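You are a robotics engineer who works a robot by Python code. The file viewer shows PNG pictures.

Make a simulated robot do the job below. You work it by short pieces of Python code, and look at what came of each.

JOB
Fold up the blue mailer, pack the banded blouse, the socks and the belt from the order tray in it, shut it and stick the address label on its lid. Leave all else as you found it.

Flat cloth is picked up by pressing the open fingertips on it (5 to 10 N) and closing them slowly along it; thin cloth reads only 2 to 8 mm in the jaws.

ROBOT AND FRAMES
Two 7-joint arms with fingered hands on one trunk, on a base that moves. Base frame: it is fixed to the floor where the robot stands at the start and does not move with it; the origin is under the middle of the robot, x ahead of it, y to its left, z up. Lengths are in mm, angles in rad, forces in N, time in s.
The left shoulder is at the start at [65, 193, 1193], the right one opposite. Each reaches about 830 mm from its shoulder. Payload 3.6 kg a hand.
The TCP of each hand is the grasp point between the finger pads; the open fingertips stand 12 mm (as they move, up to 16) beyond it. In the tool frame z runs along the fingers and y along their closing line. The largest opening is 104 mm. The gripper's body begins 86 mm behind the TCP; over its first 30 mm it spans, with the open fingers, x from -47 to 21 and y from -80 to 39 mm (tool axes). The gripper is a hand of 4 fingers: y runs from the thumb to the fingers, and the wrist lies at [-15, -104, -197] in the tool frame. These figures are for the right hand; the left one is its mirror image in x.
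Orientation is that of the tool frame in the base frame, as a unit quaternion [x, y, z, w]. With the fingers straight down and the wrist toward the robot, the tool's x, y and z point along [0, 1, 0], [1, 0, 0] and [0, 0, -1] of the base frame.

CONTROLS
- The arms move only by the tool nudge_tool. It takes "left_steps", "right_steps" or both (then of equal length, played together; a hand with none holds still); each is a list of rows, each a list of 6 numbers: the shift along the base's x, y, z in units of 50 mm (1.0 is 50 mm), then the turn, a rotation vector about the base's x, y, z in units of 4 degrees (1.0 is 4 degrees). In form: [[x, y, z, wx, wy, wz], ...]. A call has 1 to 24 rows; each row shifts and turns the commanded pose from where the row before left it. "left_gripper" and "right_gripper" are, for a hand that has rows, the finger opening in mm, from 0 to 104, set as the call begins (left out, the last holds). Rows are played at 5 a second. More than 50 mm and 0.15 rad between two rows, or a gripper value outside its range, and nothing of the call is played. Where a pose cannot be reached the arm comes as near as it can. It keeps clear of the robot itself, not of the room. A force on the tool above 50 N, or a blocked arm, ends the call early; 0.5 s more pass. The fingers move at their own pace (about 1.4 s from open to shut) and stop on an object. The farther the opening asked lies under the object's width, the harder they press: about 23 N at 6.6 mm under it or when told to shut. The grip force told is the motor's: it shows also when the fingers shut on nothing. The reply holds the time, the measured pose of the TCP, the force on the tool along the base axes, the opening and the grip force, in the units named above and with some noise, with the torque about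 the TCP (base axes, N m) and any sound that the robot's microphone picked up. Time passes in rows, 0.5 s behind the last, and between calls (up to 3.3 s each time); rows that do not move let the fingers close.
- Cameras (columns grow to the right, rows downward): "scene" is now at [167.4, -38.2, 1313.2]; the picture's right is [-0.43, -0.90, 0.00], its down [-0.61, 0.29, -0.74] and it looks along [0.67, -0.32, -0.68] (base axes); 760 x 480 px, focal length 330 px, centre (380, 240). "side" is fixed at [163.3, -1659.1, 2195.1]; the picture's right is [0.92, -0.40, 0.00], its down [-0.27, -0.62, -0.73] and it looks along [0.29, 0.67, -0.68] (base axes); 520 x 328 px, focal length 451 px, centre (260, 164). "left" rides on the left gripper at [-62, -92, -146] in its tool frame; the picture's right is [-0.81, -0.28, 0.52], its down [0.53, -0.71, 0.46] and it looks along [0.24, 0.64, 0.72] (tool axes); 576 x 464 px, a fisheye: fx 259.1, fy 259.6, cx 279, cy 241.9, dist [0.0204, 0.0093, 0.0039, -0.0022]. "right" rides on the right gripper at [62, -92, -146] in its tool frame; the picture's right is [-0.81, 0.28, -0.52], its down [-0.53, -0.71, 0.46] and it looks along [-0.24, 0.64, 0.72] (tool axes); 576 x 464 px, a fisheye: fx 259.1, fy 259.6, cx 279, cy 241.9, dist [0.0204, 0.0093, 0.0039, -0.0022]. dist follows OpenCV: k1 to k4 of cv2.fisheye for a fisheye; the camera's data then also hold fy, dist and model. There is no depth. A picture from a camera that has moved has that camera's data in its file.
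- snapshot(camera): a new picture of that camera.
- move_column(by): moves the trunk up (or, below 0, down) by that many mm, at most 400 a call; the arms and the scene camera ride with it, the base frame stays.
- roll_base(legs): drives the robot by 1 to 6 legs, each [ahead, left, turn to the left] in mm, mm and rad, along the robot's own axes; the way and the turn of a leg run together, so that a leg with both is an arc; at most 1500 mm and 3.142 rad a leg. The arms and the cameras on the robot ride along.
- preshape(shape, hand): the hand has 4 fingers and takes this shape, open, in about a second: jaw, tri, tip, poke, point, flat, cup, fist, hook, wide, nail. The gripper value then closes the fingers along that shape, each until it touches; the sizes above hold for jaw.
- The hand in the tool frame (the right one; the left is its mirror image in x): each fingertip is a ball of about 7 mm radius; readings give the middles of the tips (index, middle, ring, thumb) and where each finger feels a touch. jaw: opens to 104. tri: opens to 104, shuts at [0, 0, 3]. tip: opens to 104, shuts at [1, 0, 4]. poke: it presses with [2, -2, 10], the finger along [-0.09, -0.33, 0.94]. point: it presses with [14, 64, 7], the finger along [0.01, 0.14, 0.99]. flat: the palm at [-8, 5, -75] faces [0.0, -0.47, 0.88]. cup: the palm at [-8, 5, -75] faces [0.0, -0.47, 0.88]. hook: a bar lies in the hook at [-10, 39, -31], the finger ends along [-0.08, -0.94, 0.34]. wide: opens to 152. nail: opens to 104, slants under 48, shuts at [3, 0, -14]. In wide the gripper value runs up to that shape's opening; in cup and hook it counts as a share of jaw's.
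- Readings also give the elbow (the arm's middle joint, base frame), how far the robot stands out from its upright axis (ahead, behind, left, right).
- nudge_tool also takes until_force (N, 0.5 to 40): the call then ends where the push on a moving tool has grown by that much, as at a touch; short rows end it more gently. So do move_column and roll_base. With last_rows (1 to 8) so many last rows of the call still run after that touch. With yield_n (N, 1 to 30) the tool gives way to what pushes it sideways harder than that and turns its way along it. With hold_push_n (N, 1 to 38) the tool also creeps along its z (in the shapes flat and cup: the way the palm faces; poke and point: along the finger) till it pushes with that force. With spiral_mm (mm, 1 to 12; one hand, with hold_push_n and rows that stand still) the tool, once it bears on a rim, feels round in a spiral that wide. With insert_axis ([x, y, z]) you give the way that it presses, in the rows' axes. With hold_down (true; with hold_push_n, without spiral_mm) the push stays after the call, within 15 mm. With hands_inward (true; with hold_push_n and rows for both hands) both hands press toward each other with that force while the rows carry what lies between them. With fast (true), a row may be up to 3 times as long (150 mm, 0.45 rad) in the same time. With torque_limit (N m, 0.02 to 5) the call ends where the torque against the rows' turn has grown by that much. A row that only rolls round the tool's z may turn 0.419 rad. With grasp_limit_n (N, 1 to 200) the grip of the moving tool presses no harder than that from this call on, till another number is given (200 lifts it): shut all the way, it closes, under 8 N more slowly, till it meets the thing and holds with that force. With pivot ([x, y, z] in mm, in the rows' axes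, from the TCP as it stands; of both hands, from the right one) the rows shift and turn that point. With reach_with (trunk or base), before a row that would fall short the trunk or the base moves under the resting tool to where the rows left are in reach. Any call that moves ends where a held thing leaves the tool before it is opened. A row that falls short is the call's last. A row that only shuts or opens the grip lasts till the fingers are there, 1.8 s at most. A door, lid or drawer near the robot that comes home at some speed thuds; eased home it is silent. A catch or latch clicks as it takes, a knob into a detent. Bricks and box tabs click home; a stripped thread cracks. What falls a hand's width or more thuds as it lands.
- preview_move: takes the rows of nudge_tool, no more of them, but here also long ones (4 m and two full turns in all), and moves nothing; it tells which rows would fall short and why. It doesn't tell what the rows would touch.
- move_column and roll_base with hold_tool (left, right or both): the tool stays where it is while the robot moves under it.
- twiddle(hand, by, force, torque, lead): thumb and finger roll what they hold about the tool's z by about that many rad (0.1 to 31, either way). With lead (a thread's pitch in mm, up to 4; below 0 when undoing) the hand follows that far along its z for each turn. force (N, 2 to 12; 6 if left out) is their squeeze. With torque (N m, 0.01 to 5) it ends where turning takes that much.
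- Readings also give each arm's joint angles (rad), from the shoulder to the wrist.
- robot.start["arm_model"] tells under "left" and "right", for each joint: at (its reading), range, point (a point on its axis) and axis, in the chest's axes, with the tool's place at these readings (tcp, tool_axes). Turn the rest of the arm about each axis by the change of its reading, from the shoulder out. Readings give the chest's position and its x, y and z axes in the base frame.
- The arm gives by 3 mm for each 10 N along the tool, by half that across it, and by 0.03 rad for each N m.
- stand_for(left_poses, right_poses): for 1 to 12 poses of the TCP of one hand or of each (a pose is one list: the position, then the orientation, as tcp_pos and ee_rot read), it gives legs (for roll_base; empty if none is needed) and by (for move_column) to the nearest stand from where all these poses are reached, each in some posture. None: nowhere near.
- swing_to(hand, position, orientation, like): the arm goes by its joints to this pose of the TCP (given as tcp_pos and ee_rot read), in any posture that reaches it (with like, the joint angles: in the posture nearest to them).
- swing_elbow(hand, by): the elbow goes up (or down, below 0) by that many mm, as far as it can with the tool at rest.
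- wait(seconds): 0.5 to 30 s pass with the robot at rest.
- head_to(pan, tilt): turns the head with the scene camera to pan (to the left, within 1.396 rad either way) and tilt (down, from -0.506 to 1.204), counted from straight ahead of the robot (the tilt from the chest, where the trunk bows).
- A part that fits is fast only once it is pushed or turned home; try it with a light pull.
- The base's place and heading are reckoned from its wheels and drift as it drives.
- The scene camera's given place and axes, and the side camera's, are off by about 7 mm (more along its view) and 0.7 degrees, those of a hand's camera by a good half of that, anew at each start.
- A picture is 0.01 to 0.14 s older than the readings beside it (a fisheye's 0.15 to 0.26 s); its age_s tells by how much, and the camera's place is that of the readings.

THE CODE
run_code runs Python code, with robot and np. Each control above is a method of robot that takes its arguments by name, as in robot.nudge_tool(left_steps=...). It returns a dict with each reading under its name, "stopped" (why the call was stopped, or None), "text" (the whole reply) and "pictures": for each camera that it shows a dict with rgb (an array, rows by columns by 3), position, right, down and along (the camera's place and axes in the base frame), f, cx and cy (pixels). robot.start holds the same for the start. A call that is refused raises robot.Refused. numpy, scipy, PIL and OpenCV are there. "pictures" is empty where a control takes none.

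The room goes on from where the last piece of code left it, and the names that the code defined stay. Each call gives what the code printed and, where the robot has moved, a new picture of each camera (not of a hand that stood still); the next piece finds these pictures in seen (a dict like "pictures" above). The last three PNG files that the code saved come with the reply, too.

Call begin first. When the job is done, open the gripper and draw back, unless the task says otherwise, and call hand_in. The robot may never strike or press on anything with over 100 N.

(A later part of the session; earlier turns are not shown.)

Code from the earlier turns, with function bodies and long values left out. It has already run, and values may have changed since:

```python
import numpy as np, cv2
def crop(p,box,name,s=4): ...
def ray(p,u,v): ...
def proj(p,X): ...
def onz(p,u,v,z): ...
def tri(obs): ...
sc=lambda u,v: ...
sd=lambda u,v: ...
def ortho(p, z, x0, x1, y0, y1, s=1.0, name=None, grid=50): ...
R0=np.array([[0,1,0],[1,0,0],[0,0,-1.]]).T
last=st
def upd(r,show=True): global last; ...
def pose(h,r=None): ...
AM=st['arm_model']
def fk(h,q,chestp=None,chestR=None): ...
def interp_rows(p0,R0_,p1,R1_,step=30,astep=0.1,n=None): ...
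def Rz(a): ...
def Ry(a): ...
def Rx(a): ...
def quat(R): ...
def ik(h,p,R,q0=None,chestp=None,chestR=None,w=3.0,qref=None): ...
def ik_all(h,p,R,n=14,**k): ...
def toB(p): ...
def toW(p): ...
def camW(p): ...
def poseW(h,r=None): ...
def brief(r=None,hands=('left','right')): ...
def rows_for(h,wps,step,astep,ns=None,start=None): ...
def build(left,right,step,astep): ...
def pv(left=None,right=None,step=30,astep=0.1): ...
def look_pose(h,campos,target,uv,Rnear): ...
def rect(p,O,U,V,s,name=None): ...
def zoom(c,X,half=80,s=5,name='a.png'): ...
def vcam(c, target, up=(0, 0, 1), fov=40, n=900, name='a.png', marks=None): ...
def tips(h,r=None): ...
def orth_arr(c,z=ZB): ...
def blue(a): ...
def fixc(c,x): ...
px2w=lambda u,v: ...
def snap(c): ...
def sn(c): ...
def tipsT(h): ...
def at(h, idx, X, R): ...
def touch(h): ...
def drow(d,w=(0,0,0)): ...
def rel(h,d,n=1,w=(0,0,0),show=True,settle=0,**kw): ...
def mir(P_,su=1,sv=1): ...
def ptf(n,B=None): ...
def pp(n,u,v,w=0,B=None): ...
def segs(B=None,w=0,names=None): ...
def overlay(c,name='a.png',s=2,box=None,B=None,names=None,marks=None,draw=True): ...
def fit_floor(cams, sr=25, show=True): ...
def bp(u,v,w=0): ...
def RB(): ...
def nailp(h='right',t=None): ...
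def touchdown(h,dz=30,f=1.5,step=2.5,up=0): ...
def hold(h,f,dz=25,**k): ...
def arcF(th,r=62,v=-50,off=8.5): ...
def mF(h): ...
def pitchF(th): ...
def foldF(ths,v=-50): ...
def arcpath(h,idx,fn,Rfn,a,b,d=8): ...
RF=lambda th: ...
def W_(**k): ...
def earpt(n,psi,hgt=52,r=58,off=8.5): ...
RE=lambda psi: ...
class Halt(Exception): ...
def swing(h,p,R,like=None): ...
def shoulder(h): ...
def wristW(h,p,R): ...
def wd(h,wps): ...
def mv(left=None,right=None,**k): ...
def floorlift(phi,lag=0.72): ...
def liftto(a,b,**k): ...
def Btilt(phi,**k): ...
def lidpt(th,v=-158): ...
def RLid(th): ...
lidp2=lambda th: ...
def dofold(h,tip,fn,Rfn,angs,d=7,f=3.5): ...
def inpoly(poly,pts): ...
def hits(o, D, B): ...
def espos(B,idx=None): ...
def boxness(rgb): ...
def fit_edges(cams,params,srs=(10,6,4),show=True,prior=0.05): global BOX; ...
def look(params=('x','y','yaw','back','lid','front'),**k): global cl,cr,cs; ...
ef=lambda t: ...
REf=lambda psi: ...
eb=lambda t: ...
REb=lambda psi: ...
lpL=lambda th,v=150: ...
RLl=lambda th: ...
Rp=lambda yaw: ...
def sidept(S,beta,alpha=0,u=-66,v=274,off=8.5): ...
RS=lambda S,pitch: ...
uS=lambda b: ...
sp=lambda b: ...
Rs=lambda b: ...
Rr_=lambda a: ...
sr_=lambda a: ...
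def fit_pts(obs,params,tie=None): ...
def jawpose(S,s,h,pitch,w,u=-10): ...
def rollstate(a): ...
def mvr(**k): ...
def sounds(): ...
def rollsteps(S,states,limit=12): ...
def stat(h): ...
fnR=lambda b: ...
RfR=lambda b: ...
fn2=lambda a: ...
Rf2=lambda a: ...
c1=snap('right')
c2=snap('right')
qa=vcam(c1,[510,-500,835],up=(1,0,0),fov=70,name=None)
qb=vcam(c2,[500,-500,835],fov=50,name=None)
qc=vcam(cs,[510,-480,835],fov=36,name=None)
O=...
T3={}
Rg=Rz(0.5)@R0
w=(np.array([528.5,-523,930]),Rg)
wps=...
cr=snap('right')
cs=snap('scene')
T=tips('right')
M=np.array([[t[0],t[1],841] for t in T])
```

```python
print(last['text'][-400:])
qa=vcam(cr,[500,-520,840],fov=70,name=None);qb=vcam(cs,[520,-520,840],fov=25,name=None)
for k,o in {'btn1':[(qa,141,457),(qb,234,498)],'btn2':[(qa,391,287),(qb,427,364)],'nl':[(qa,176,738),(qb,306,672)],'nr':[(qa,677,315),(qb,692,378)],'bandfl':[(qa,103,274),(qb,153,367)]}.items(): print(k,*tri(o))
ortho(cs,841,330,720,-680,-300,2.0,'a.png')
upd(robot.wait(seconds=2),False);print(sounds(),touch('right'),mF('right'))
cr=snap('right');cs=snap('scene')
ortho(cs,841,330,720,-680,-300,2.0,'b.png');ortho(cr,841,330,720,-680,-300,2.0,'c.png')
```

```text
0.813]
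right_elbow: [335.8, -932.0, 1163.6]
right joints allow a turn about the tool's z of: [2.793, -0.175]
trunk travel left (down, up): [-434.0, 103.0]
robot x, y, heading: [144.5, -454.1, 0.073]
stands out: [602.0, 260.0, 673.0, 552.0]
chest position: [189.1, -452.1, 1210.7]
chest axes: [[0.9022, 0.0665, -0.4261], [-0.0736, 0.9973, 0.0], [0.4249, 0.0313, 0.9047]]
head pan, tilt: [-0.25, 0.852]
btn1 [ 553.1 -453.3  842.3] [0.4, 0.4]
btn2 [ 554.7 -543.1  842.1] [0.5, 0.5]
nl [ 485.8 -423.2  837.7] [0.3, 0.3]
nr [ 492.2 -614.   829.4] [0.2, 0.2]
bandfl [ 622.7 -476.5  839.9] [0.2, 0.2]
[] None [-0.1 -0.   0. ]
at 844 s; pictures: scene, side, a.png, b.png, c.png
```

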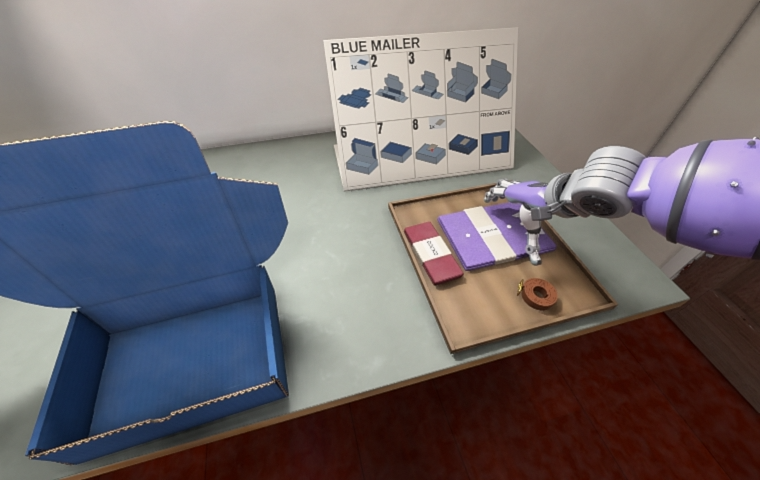

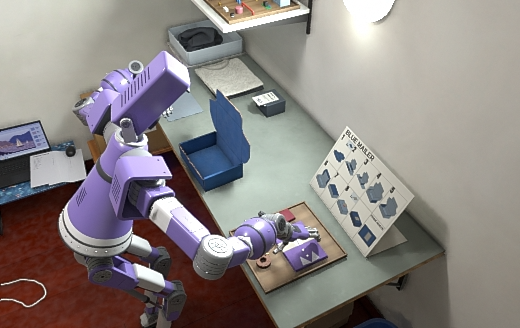

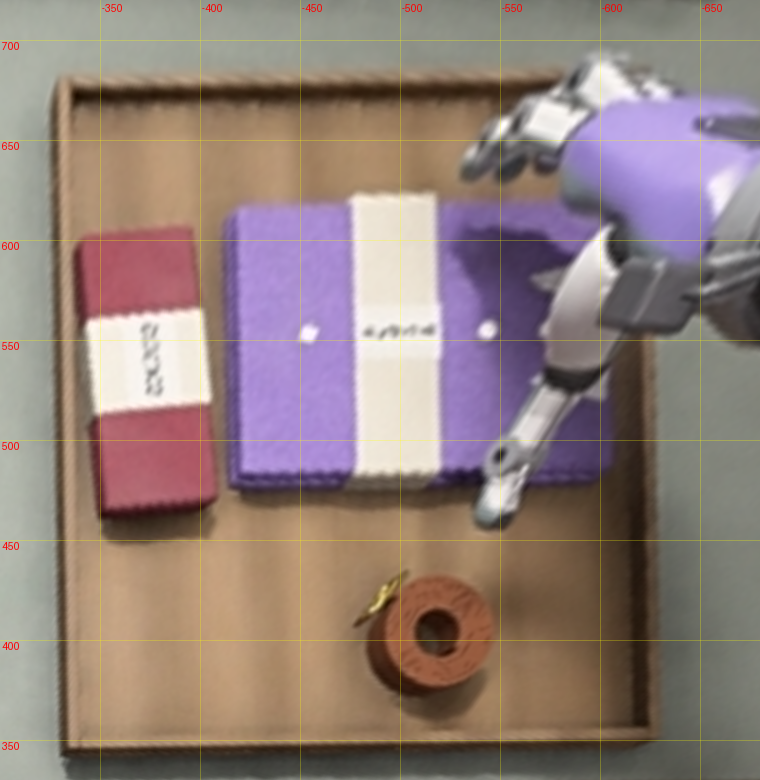

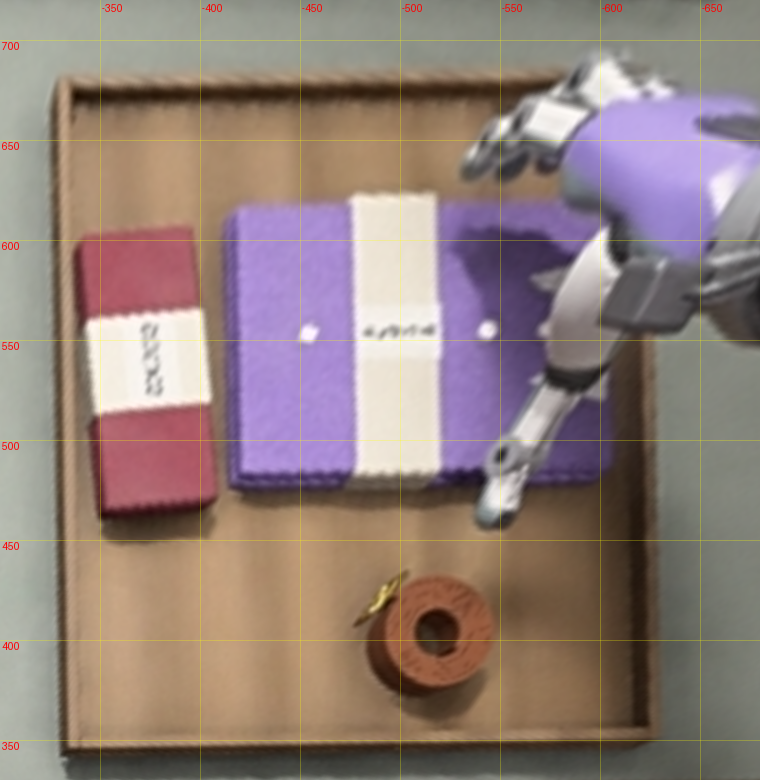

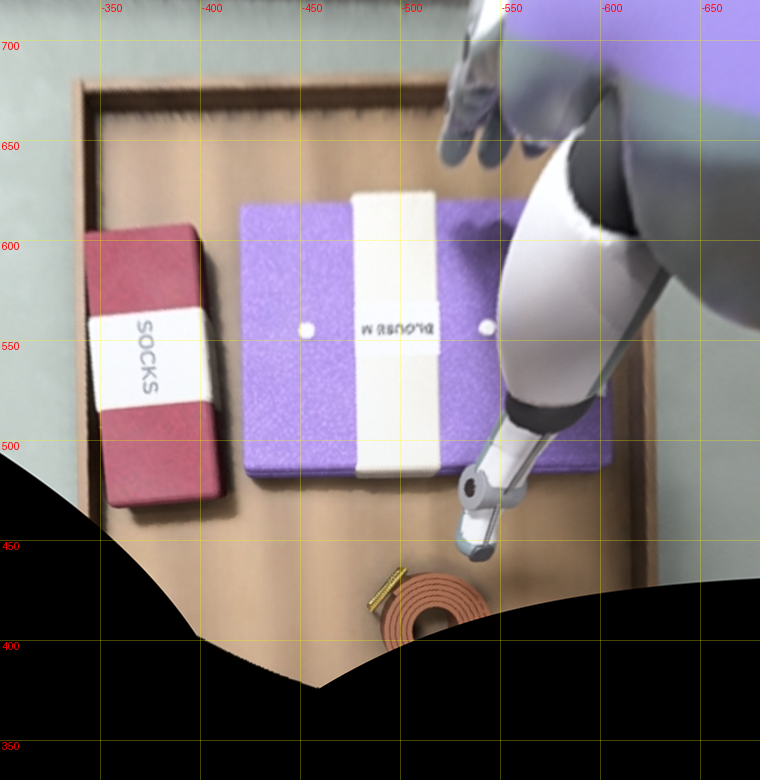

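```python
Rg=Rz(0.8)@R0
mv(right=(np.array([553.3,-508,852]),Rg),step=15,show=False,until_force=2,settle=1);print(last['stopped'])
cr=snap('right');ortho(cr,841,430,700,-640,-380,2.5,'a.png')
mv(right=(np.array([553.3,-508,828]),Rg),step=5,show=False,until_force=1.5,settle=2);print(last['stopped'],tips('right'),touch('right'))
if not last['stopped']:
    mv(right=(np.array([553.3,-508,814]),Rg),step=2,show=False,until_force=1.5,settle=2);print(last['stopped'],tips('right'),touch('right'),mF('right'))
cr=snap('right');vcam(cr,[520,-510,835],fov=75,name='b.png')
```

```text
None
None [[ 635.4 -499.8  841.4]
 [ 636.9 -517.2  839.1]
 [ 636.7 -533.4  842.7]
 [ 471.  -507.1  842.8]] None
stopped in row 3 (right hand): the force on the tool changed by as much as was asked; the commanded pose now lies on the row's line, as far along as the tool got [[ 635.8 -500.1  839.2]
 [ 637.4 -517.4  836.8]
 [ 637.2 -533.6  840.4]
 [ 471.4 -507.8  840.8]] [None, None, None, [0.1, -69.6, -14.9]] [0. 0. 1.]
at 849 s; pictures: scene, right, side, a.png, b.png
```

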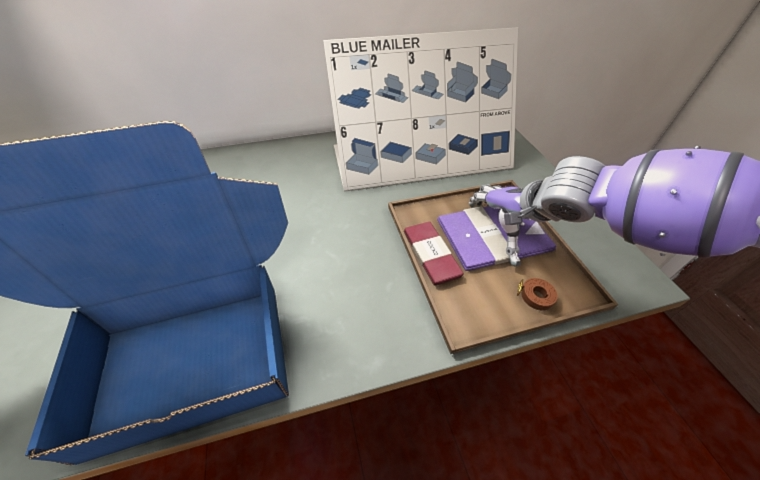

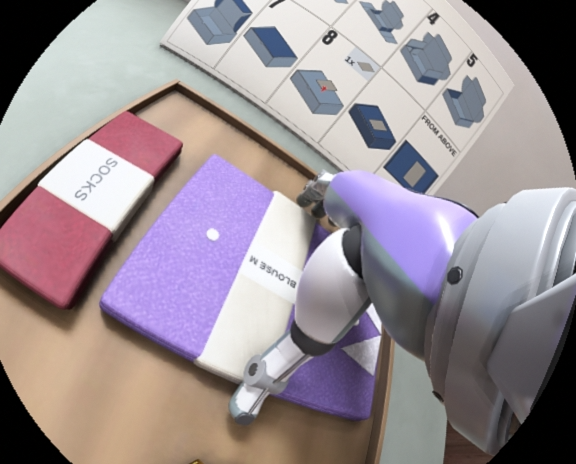

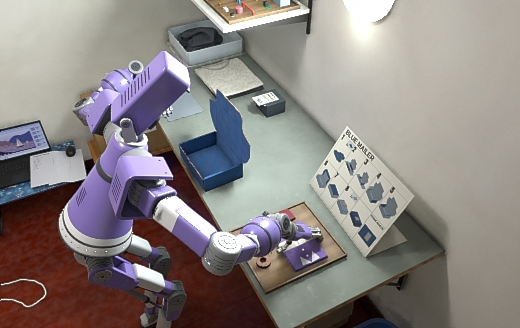

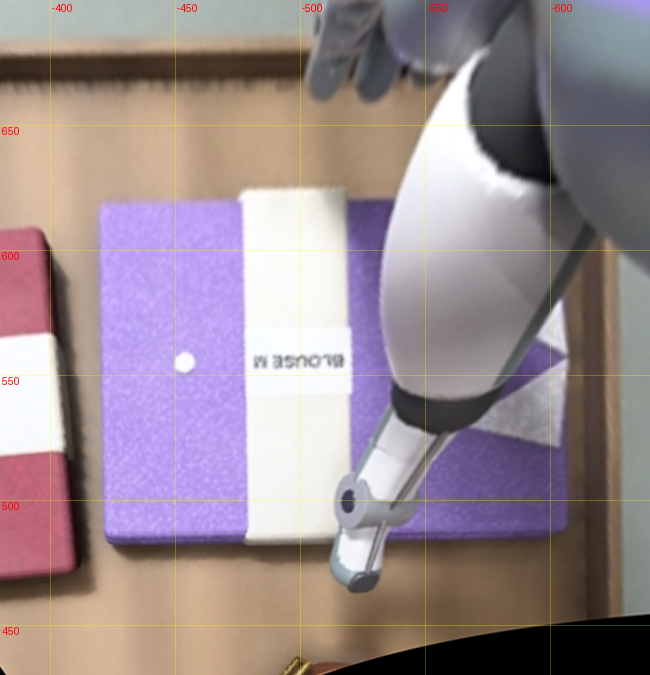

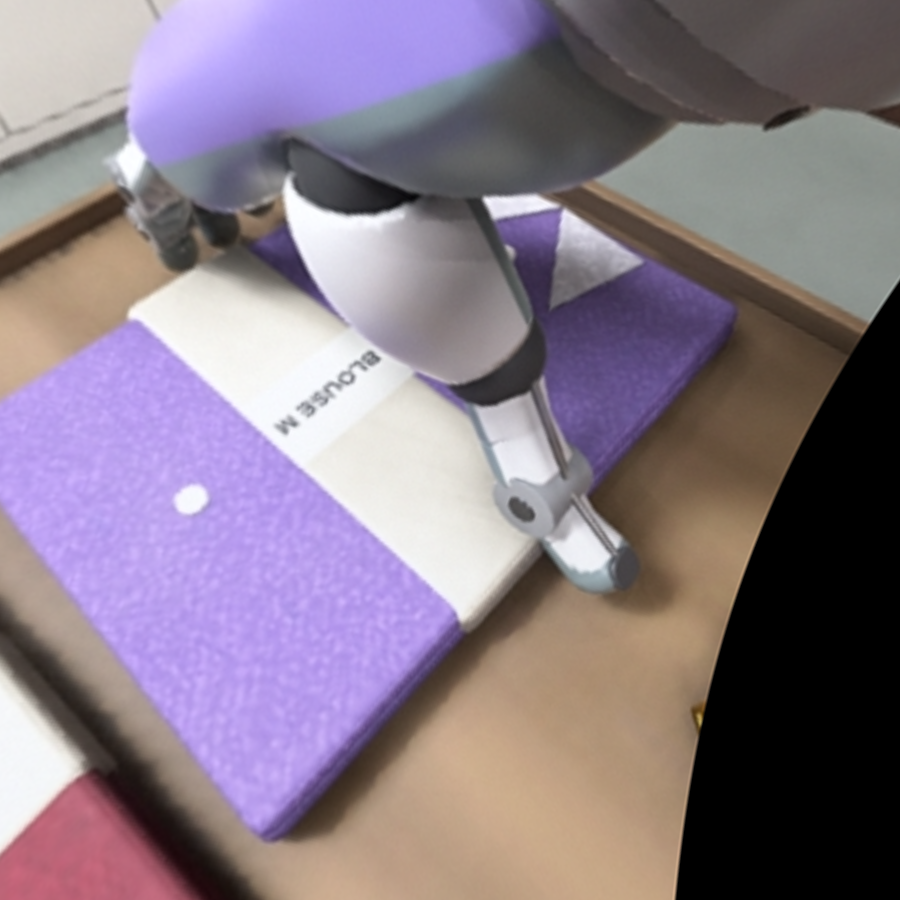

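```python
rel('right',[-2,0,1.5],1,show=False,settle=1)
rel('right',[0,0,0],6,show=True,right_gripper=100.0,grasp_limit_n=14);print(tips('right'),tipsT('right'),touch('right'))
for i in range(3):
    rel('right',[0,0,4],2,show=False,settle=3);print(poseW('right')[0],mF('right'),last['right_grip_width'],last['right_grip_force'],touch('right'),last['stopped'])
    if last['stopped']: break
cr=snap('right');vcam(cr,[520,-510,835],fov=75,name='b.png')
cs=snap('scene');vcam(cs,[550,-510,840],fov=25,name='a.png')
```

```text
t=851.5 stop=None
 r pW=[ 551.9 -508.   828.2] F=[0.5 0.2 3.7] T=[0.02, 0.01, 0.0] w=137.1 gf=4.6
  * left_mean force: [-0.17, 0.12, 0.15]
  * right_mean force: [0.67, -0.24, 2.68]
  * right_touch: [[6.1, 70.2, -6.0], [-10.4, 71.7, -5.9], [-26.8, 71.5, -6.3], [-0.5, -68.4, -11.7]]
[[ 627.5 -500.7  836.5]
 [ 627.9 -518.6  833.9]
 [ 627.6 -534.6  837.2]
 [ 474.4 -508.   837.4]] [[  6.6  75.6  -8.5]
 [-11.3  75.9  -5.9]
 [-27.3  75.4  -9.1]
 [  0.6 -77.5  -9. ]] [[6.1, 70.2, -6.0], [-10.4, 71.7, -5.9], [-26.8, 71.5, -6.3], [-0.5, -68.4, -11.7]]
[ 550.7 -507.3  829.6] [-0.3 -0.1 -0.5] 136.7 5.1 [[5.8, 71.6, -5.2], [-11.4, 70.8, -5.3], [-26.9, 70.6, -4.9], [-0.9, -67.8, -11.5]] None
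[ 551.5 -506.6  835.1] [-0.3  0.  -1.1] 136.1 5.2 [[6.4, 70.3, -4.8], [-11.4, 70.9, -4.8], [-27.4, 71.5, -5.4], [-0.9, -68.2, -10.8]] None
[ 552.8 -506.4  837.4] [ 0.   0.2 -0.7] 135.1 5.2 [[6.1, 70.6, -3.9], [-11.4, 71.2, -4.3], [-26.6, 69.0, -7.0], [-0.3, -68.2, -10.8]] None
at 855 s; pictures: scene, right, side, b.png, a.png
```

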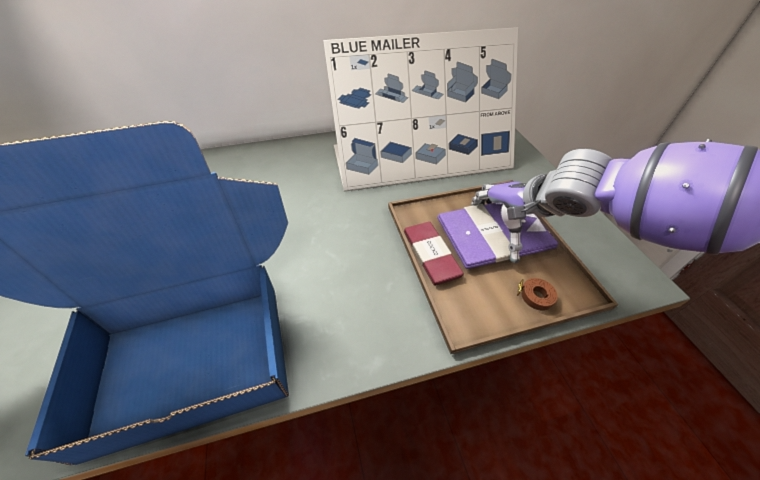

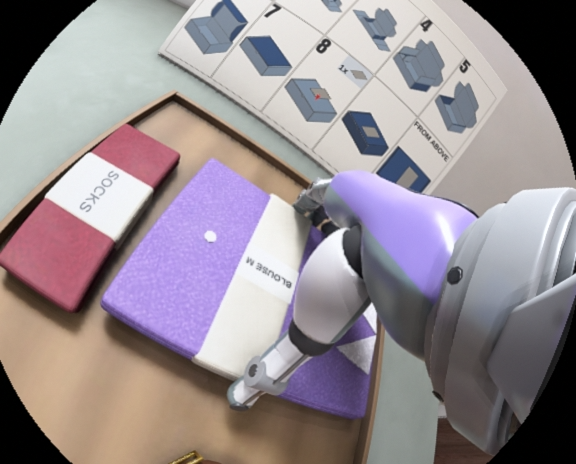

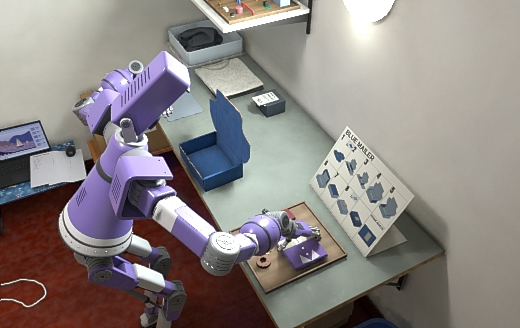

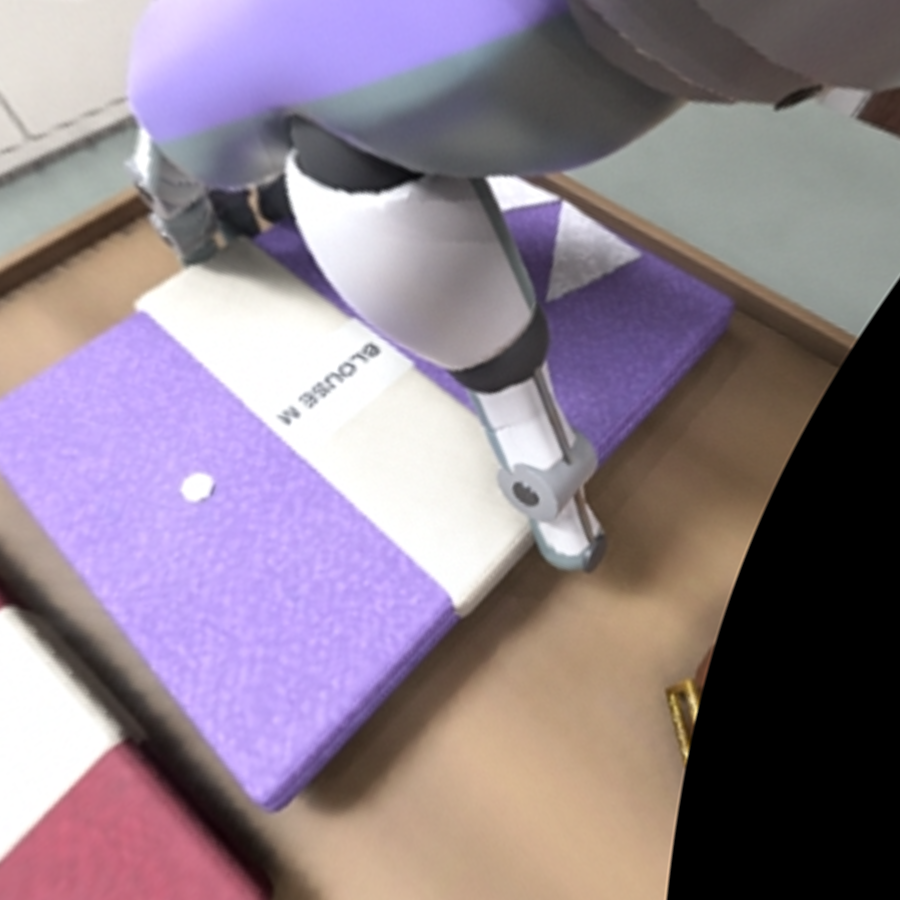

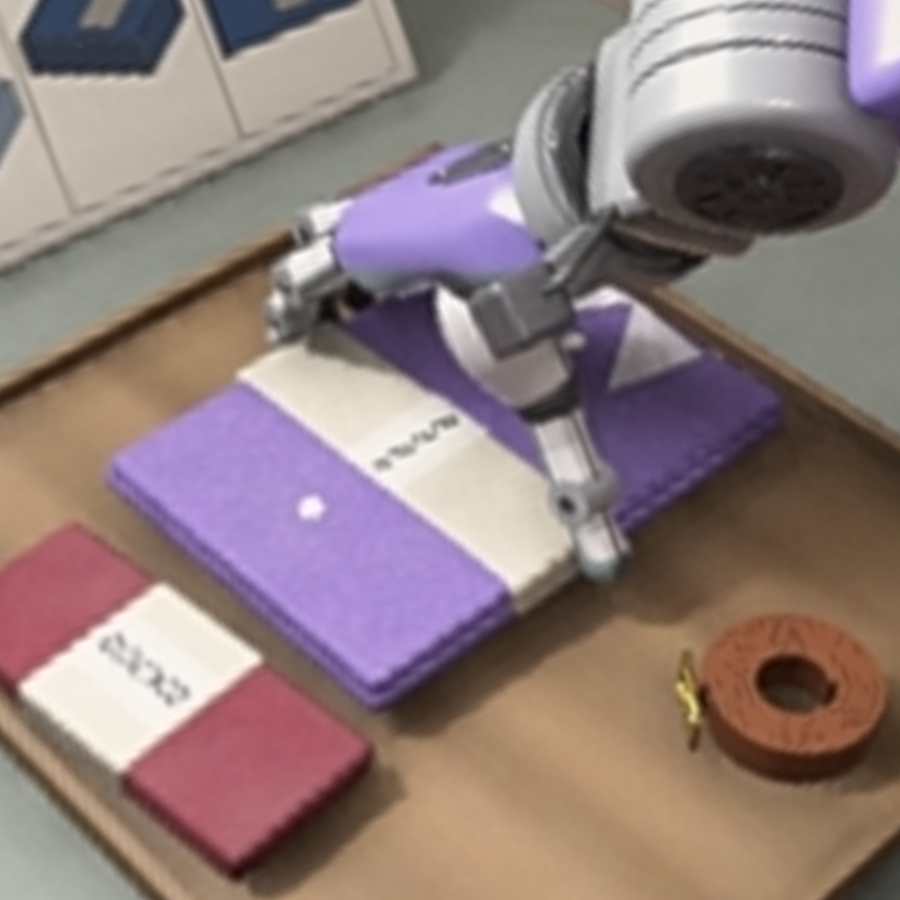

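```python
for i in range(3):
    upd(robot.wait(seconds=2),False);print(last['clock'],mF('right'),last['right_grip_width'],last['right_grip_force'],touch('right'),last['stopped'])
cr=snap('right');vcam(cr,[520,-510,835],fov=75,name='b.png')
```

```text
856.8 [-0.   0.1 -1.3] 135.6 4.6 [[6.2, 68.8, -5.2], [-11.0, 71.3, -3.3], [-26.3, 67.7, -8.4], [0.0, -67.9, -10.6]] None
858.8 [-0.1  0.  -1.3] 135.6 5.4 [[6.4, 69.4, -5.2], [-10.8, 70.1, -2.7], [-26.4, 68.1, -9.0], [-0.5, -68.2, -11.0]] None
860.8 [-0.2  0.1 -1.2] 135.2 5.0 [[5.4, 68.8, -5.9], [-11.5, 70.8, -2.7], [-27.0, 67.8, -9.0], [-0.2, -67.6, -10.5]] None
at 861 s; pictures: scene, side, b.png
```

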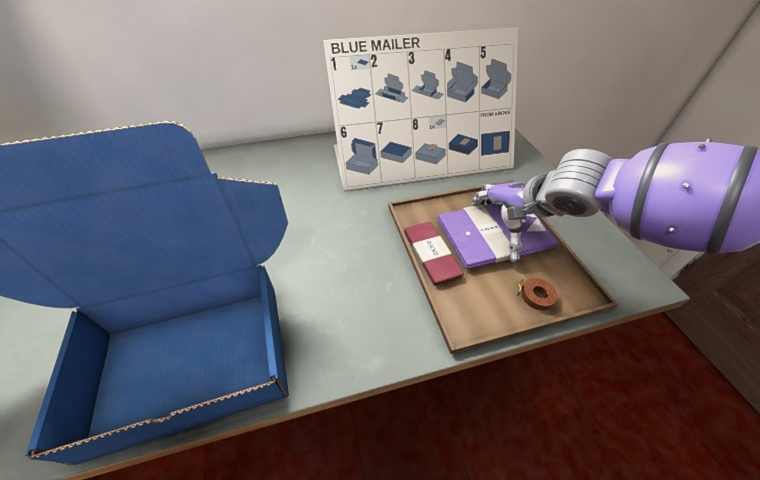

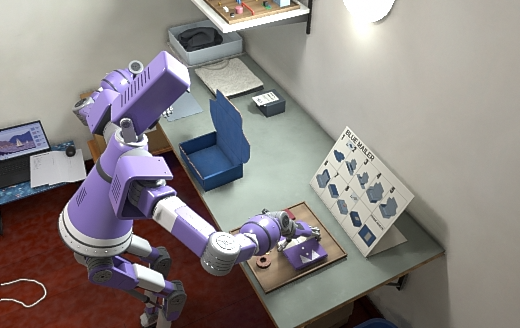

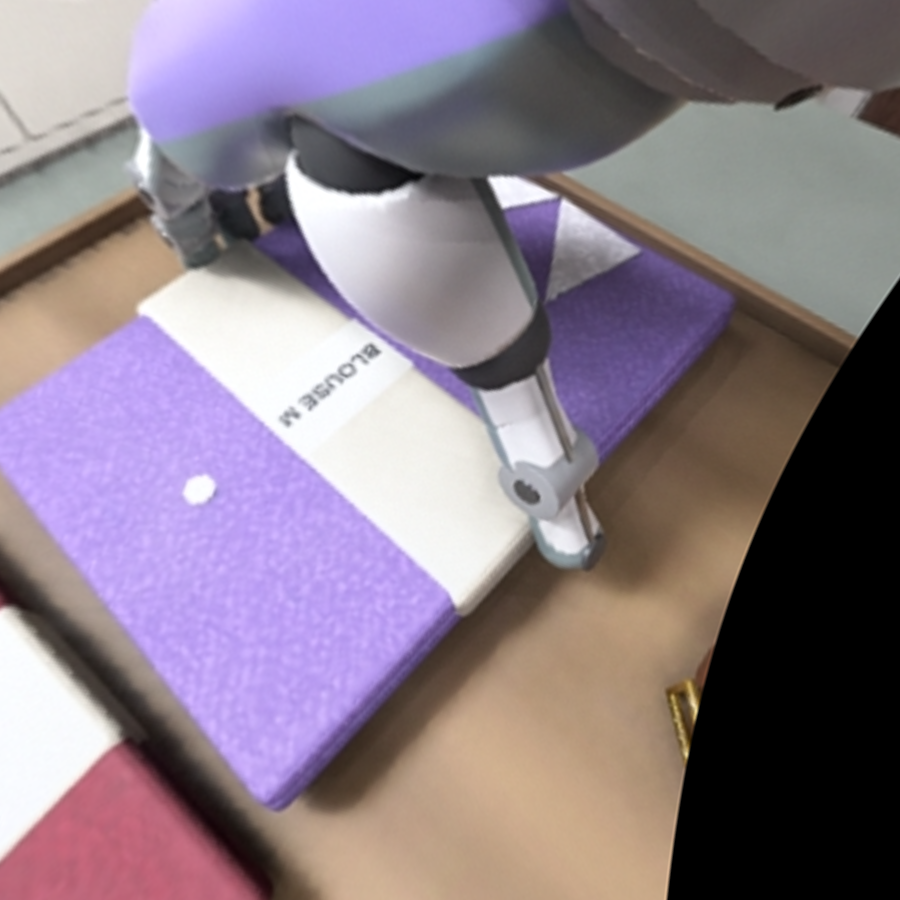

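```python
cs=snap('scene');fit_edges([cs],['x','y','yaw'])
Rb=RB()@R0
wps=[(np.array([552,-505,872]),Rg),(np.array([520,-400,880]),Rg),(np.array([450,-290,915]),Rg),(np.array([428,-230,925]),Rb),(bp(-4,5,103),Rb)]
print(wd('right',wps));pv(right=wps)
mv(right=wps[0],step=8,show=False)
mv(right=wps[1:4],step=17,show=False);print(touch('right'),last['right_grip_width'])
mv(right=wps[4],step=17,show=False,settle=2);print(touch('right'),last['right_grip_width'],mF('right'))
r=upd(robot.head_to(pan=0.25,tilt=0.85),False)
look(('x','y','yaw'))
loc=lambda X:(np.array(X)-bp(0,0,0))@RB()
print(loc(tips('right')))
overlay(cr,'a.png',s=2)
```

```text
{'x': 429.5, 'y': 45.9, 'yaw': 3.3} n 224 med 0.5
[421. 358. 279. 271. 456.]
every row is in reach
[[7.1, 67.3, -7.5], [-10.8, 71.1, -2.2], [-27.4, 68.2, -8.4], [-0.3, -67.7, -9.9]] 133.6
[[5.7, 67.7, -6.6], [-11.8, 69.5, -0.8], [-27.2, 68.3, -8.6], [0.7, -67.4, -10.1]] 133.8 [-0.   0.5 -0.9]
{'x': 429.9, 'y': 45.7, 'yaw': 3.2} n 547 med 0.52
[[ 68.2  15.1 109.9]
 [ 69.8  -2.  107.9]
 [ 68.6 -17.9 111. ]
 [-80.3   8.6 110.9]]
at 872 s; pictures: scene, right, side, a.png
```

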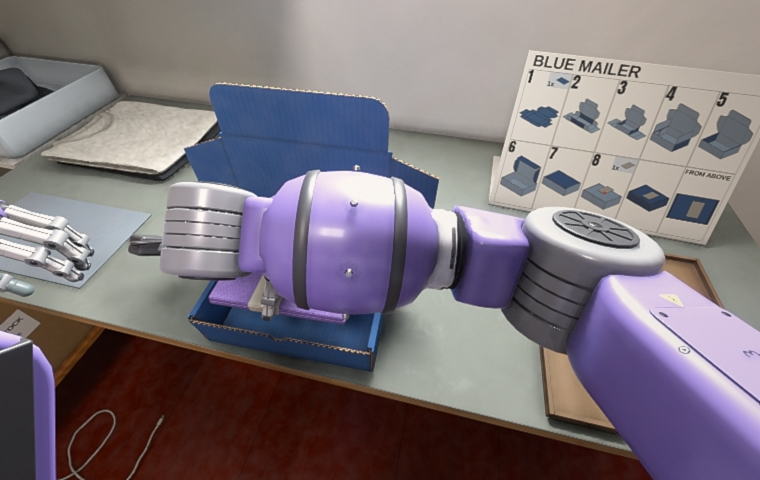

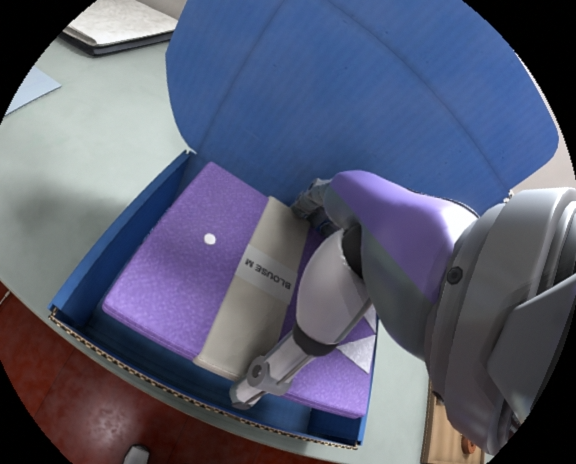

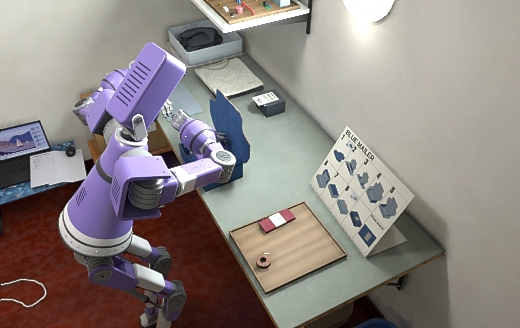

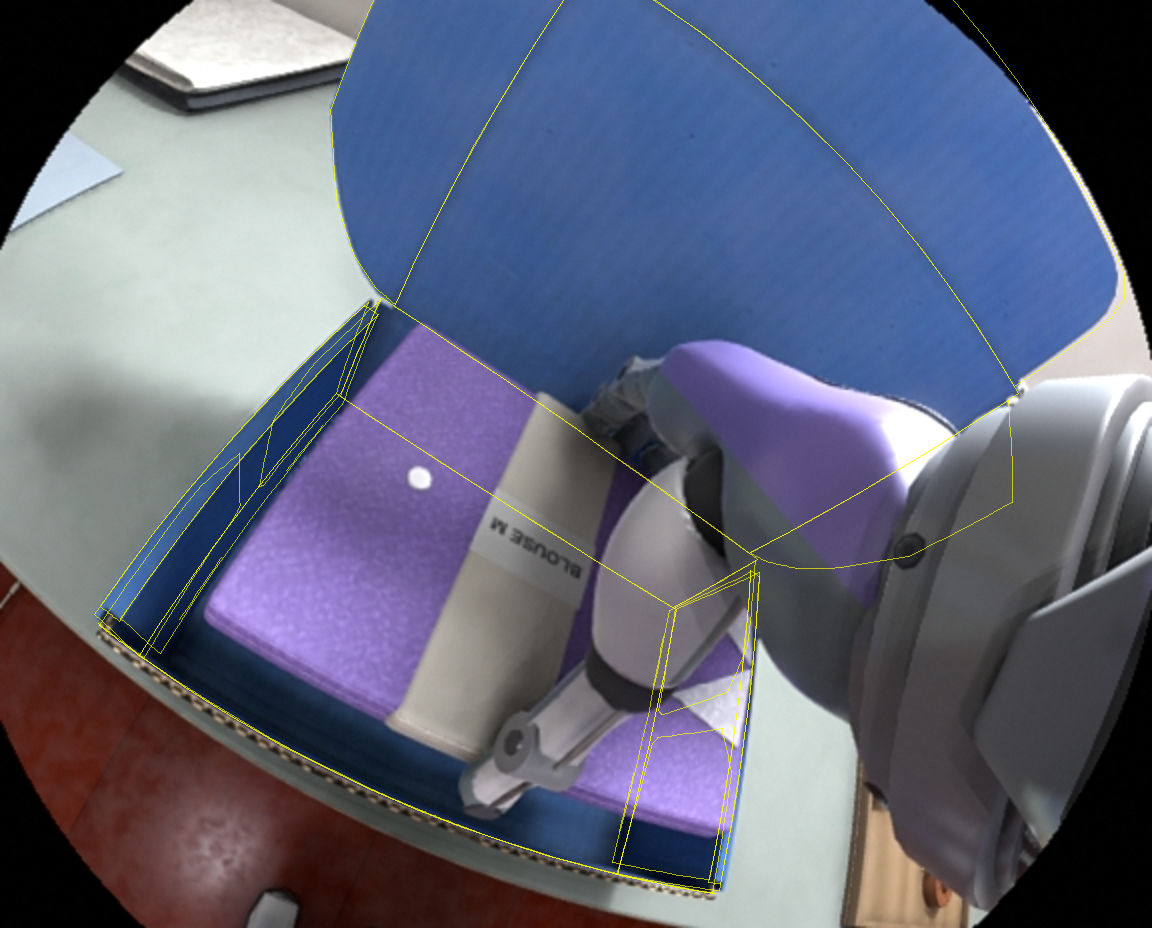

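```python
p,R=poseW('right');l=loc(p);print(l)
d=RB()@np.array([8,-3,0])
mv(right=(p+d+[0,0,-8],R),step=8,show=False)
p1=p+d
mv(right=(np.array([p1[0],p1[1],870]),R),step=10,show=False,until_force=2);print(last['stopped'],touch('right'),mF('right'))
if not last['stopped']:
    p2=p+RB()@np.array([5.5,-3,0])
    mv(right=(np.array([p2[0],p2[1],826]),R),step=5,show=False,until_force=2,settle=2);print(last['stopped'],touch('right'),mF('right'),poseW('right')[0])
print(loc(tips('right')))
```

```text
[ -4.2   8.9 102.8]
None [[6.6, 67.2, -6.8], [-10.7, 68.9, -1.3], [-26.9, 67.6, -6.7], [-0.5, -69.6, -8.8]] [-0.1  0.1 -1.6]
stopped in row 11 (right hand): the force on the tool changed by as much as was asked; the commanded pose now lies on the row's line, as far along as the tool got [[5.6, 67.2, -6.8], [-11.8, 69.8, -1.3], [-26.5, 67.0, -7.5], [0.4, -69.7, -8.0]] [-0.  -0.2 -0.3] [433.5  52.4 830.1]
[[ 77.4  12.8  15.6]
 [ 78.1  -4.5  15. ]
 [ 76.8 -20.4  18.1]
 [-72.1   6.2  17.8]]
at 877 s; pictures: scene, right, side
```

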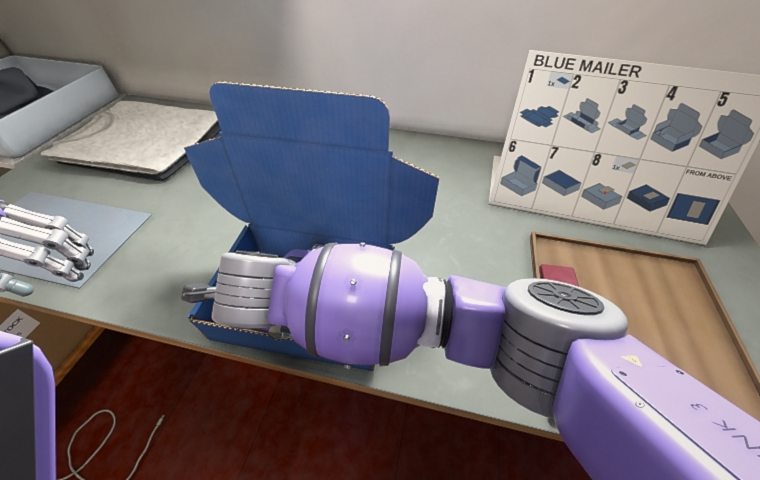

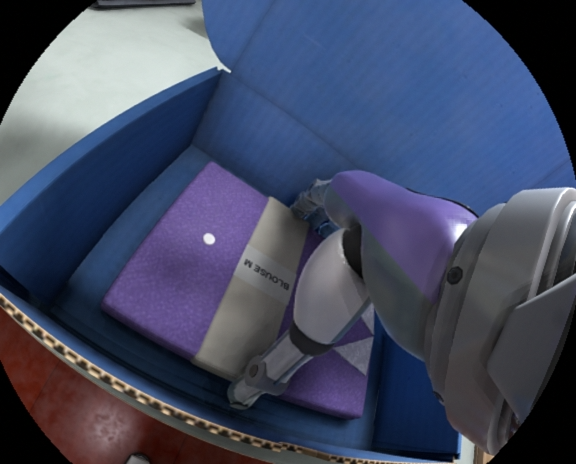

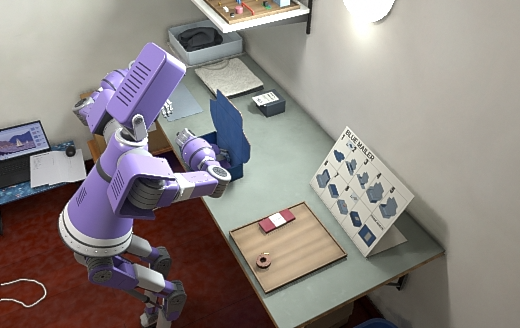

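```python
rel('right',[-1,0,-1],1,show=False,settle=3,right_gripper=141.0);print(last['right_grip_width'],touch('right'),mF('right'))
p,R=poseW('right')
mvr(right=(p+[0,0,18],R),step=4,show=False,settle=1);print(touch('right'),mF('right'))
rel('right',[0,0,6],3,show=False,right_gripper=105.0,settle=1);print(touch('right'),mF('right'))
p,R=poseW('right')
mvr(right=[(p+[-5,0,100],R)],step=18,show=False,settle=2)
look(('x','y','yaw'))
ortho(cr,840,320,540,-110,200,3,'a.png')
```

```text
140.9 [None, [-11.1, 89.2, -26.0], None, None] [-0.7 -0.5 -0. ]
None [-0.4 -0.3 -0.5]
None [-0.5  0.1 -0.2]
{'x': 432.8, 'y': 46.3, 'yaw': 3.4} n 641 med 0.5
at 883 s; pictures: scene, right, side, a.png
```

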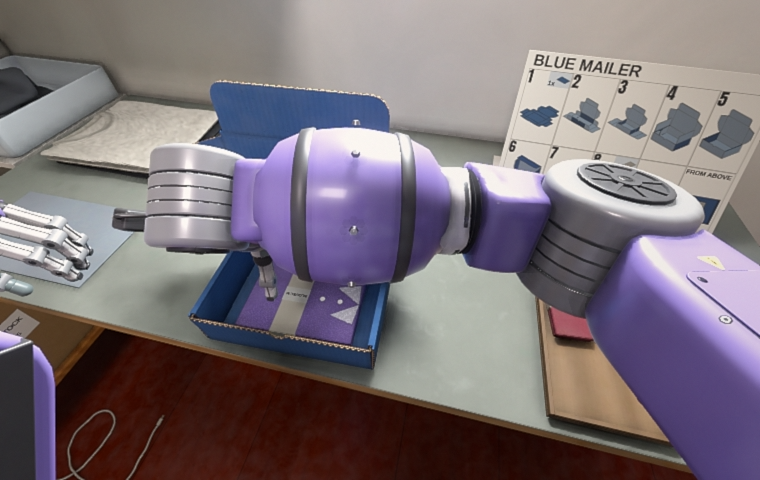

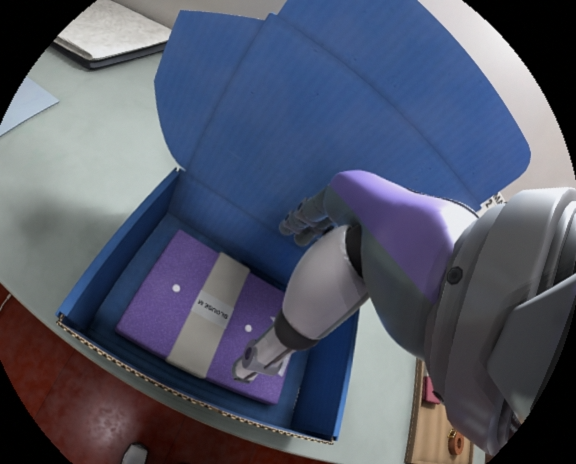

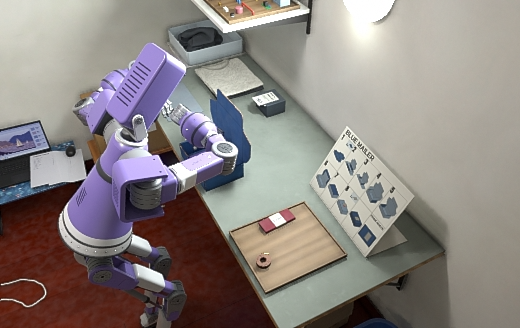

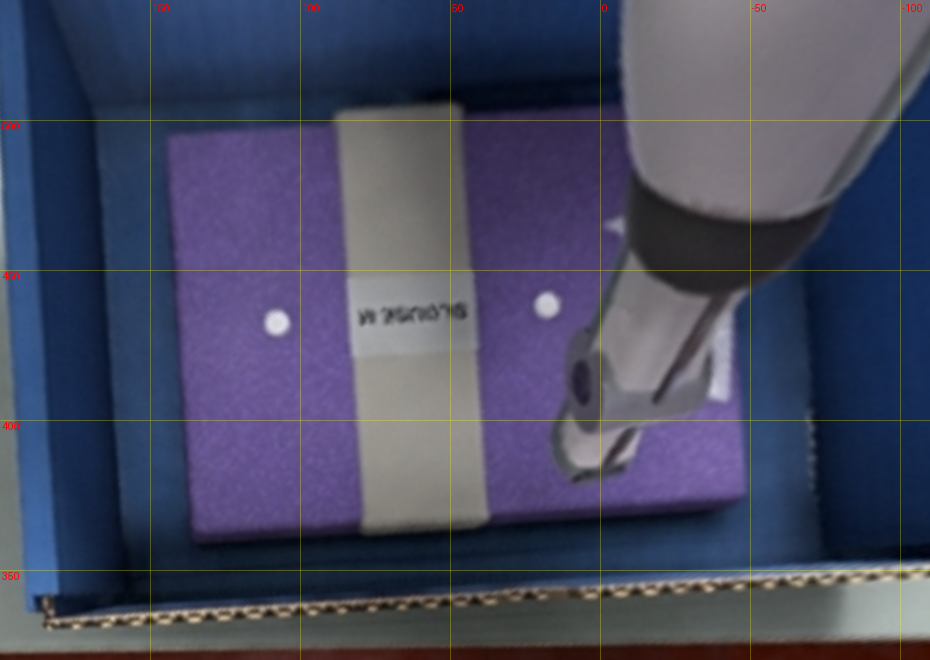

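```python
upd(robot.preshape(shape='jaw',hand='right'),False)
p,R=poseW('right')
Rs_=Rz(95)@R0
wps=[(np.array([420,-150,945]),Rz(25)@R0),(np.array([460,-300,930]),Rz(65)@R0),(np.array([532,-374,885]),Rs_)]
print(wd('right',wps));pv(right=wps)
mv(right=wps,step=25,show=False,rg=18,settle=1)
r=upd(robot.head_to(pan=-0.25,tilt=0.85),False)
cr=snap('right');cs=snap('scene')
ortho(cr,841,340,700,-580,-300,2.5,'a.png');ortho(cs,841,340,700,-580,-300,2.5,'b.png');print(tips('right'))
```

```text
[291. 355. 501.]
every row is in reach
[[ 526.1 -357.8  881.8]
 [ 543.2 -356.6  881.5]
 [ 559.7 -356.1  885.9]
 [ 535.3 -390.7  883. ]]
at 890 s; pictures: scene, right, side, a.png, b.png
```

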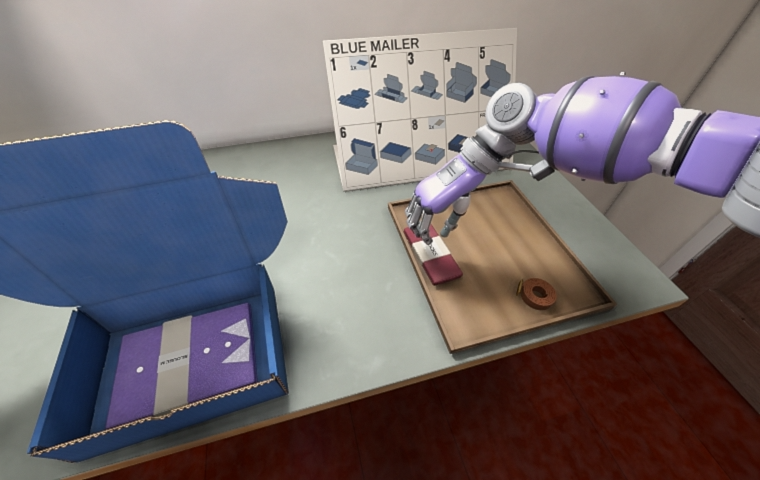

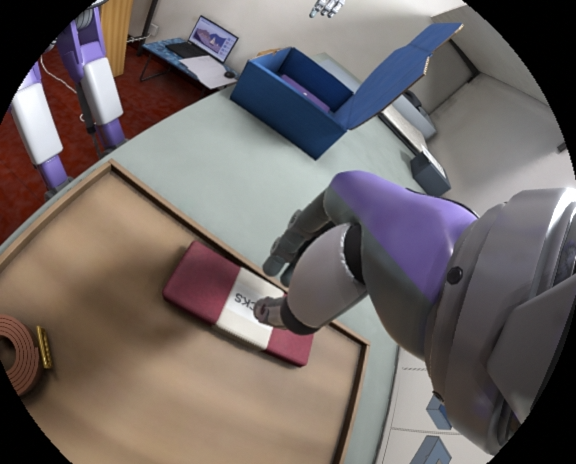

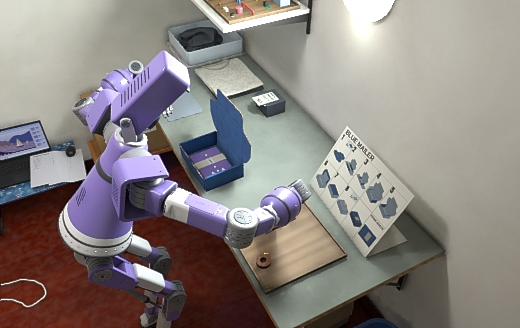

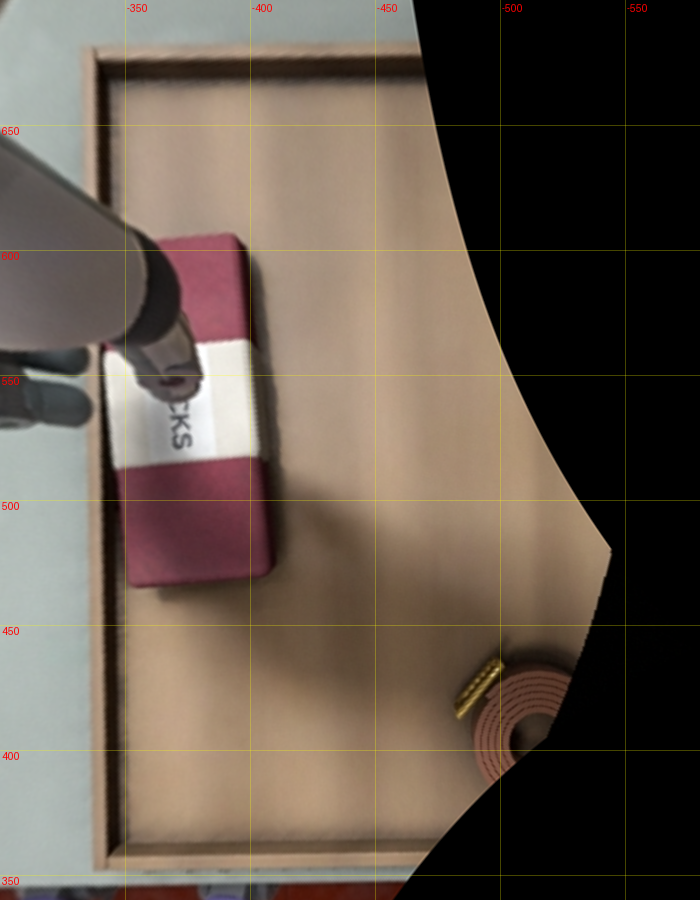

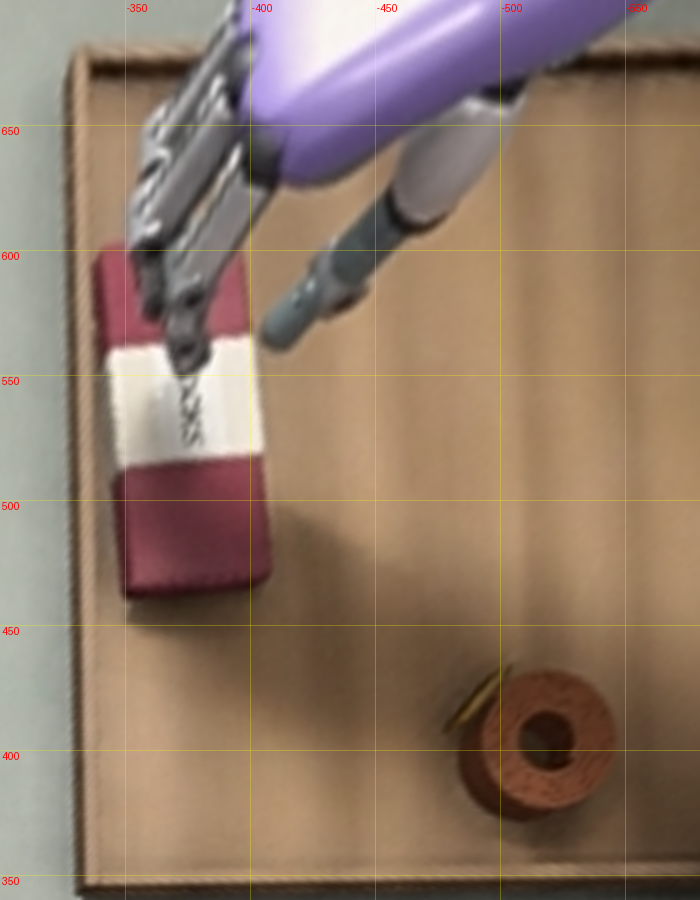

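```python
mv(right=(np.array([532,-373,860]),Rs_),step=12,show=False,until_force=1.5)
mv(right=(np.array([532,-373,845]),Rs_),step=2,show=False,until_force=1.2,settle=2);print(last['stopped'],poseW('right')[0],mF('right'),touch('right'))
rel('right',[0,-30,0],8,show=False,hold_push_n=2.0);print(last['stopped'],poseW('right')[0],mF('right'),touch('right'))
p,R=poseW('right');mvr(right=(p+[0,0,35],R),step=10,show=False,settle=1)
rel('right',[0,0,0],4,show=False,right_gripper=80.0)
cr=snap('right');cs=snap('scene')
ortho(cr,841,340,700,-580,-300,2.5,'a.png');print(tips('right'))
```

```text
stopped in row 5 (right hand): the force on the tool changed by as much as was asked; the commanded pose now lies on the row's line, as far along as the tool got [ 531.7 -373.   854. ] [ 0.2 -0.4 -1. ] None
None [ 531.2 -403.1  853.7] [-0.1  0.3  1.9] [[9.5, 16.1, 12.4], None, None, None]
[[ 520.3 -356.8  884.9]
 [ 536.6 -355.3  885.6]
 [ 553.1 -351.7  888.6]
 [ 534.6 -450.2  886.7]]
at 898 s; pictures: scene, right, side, a.png
```

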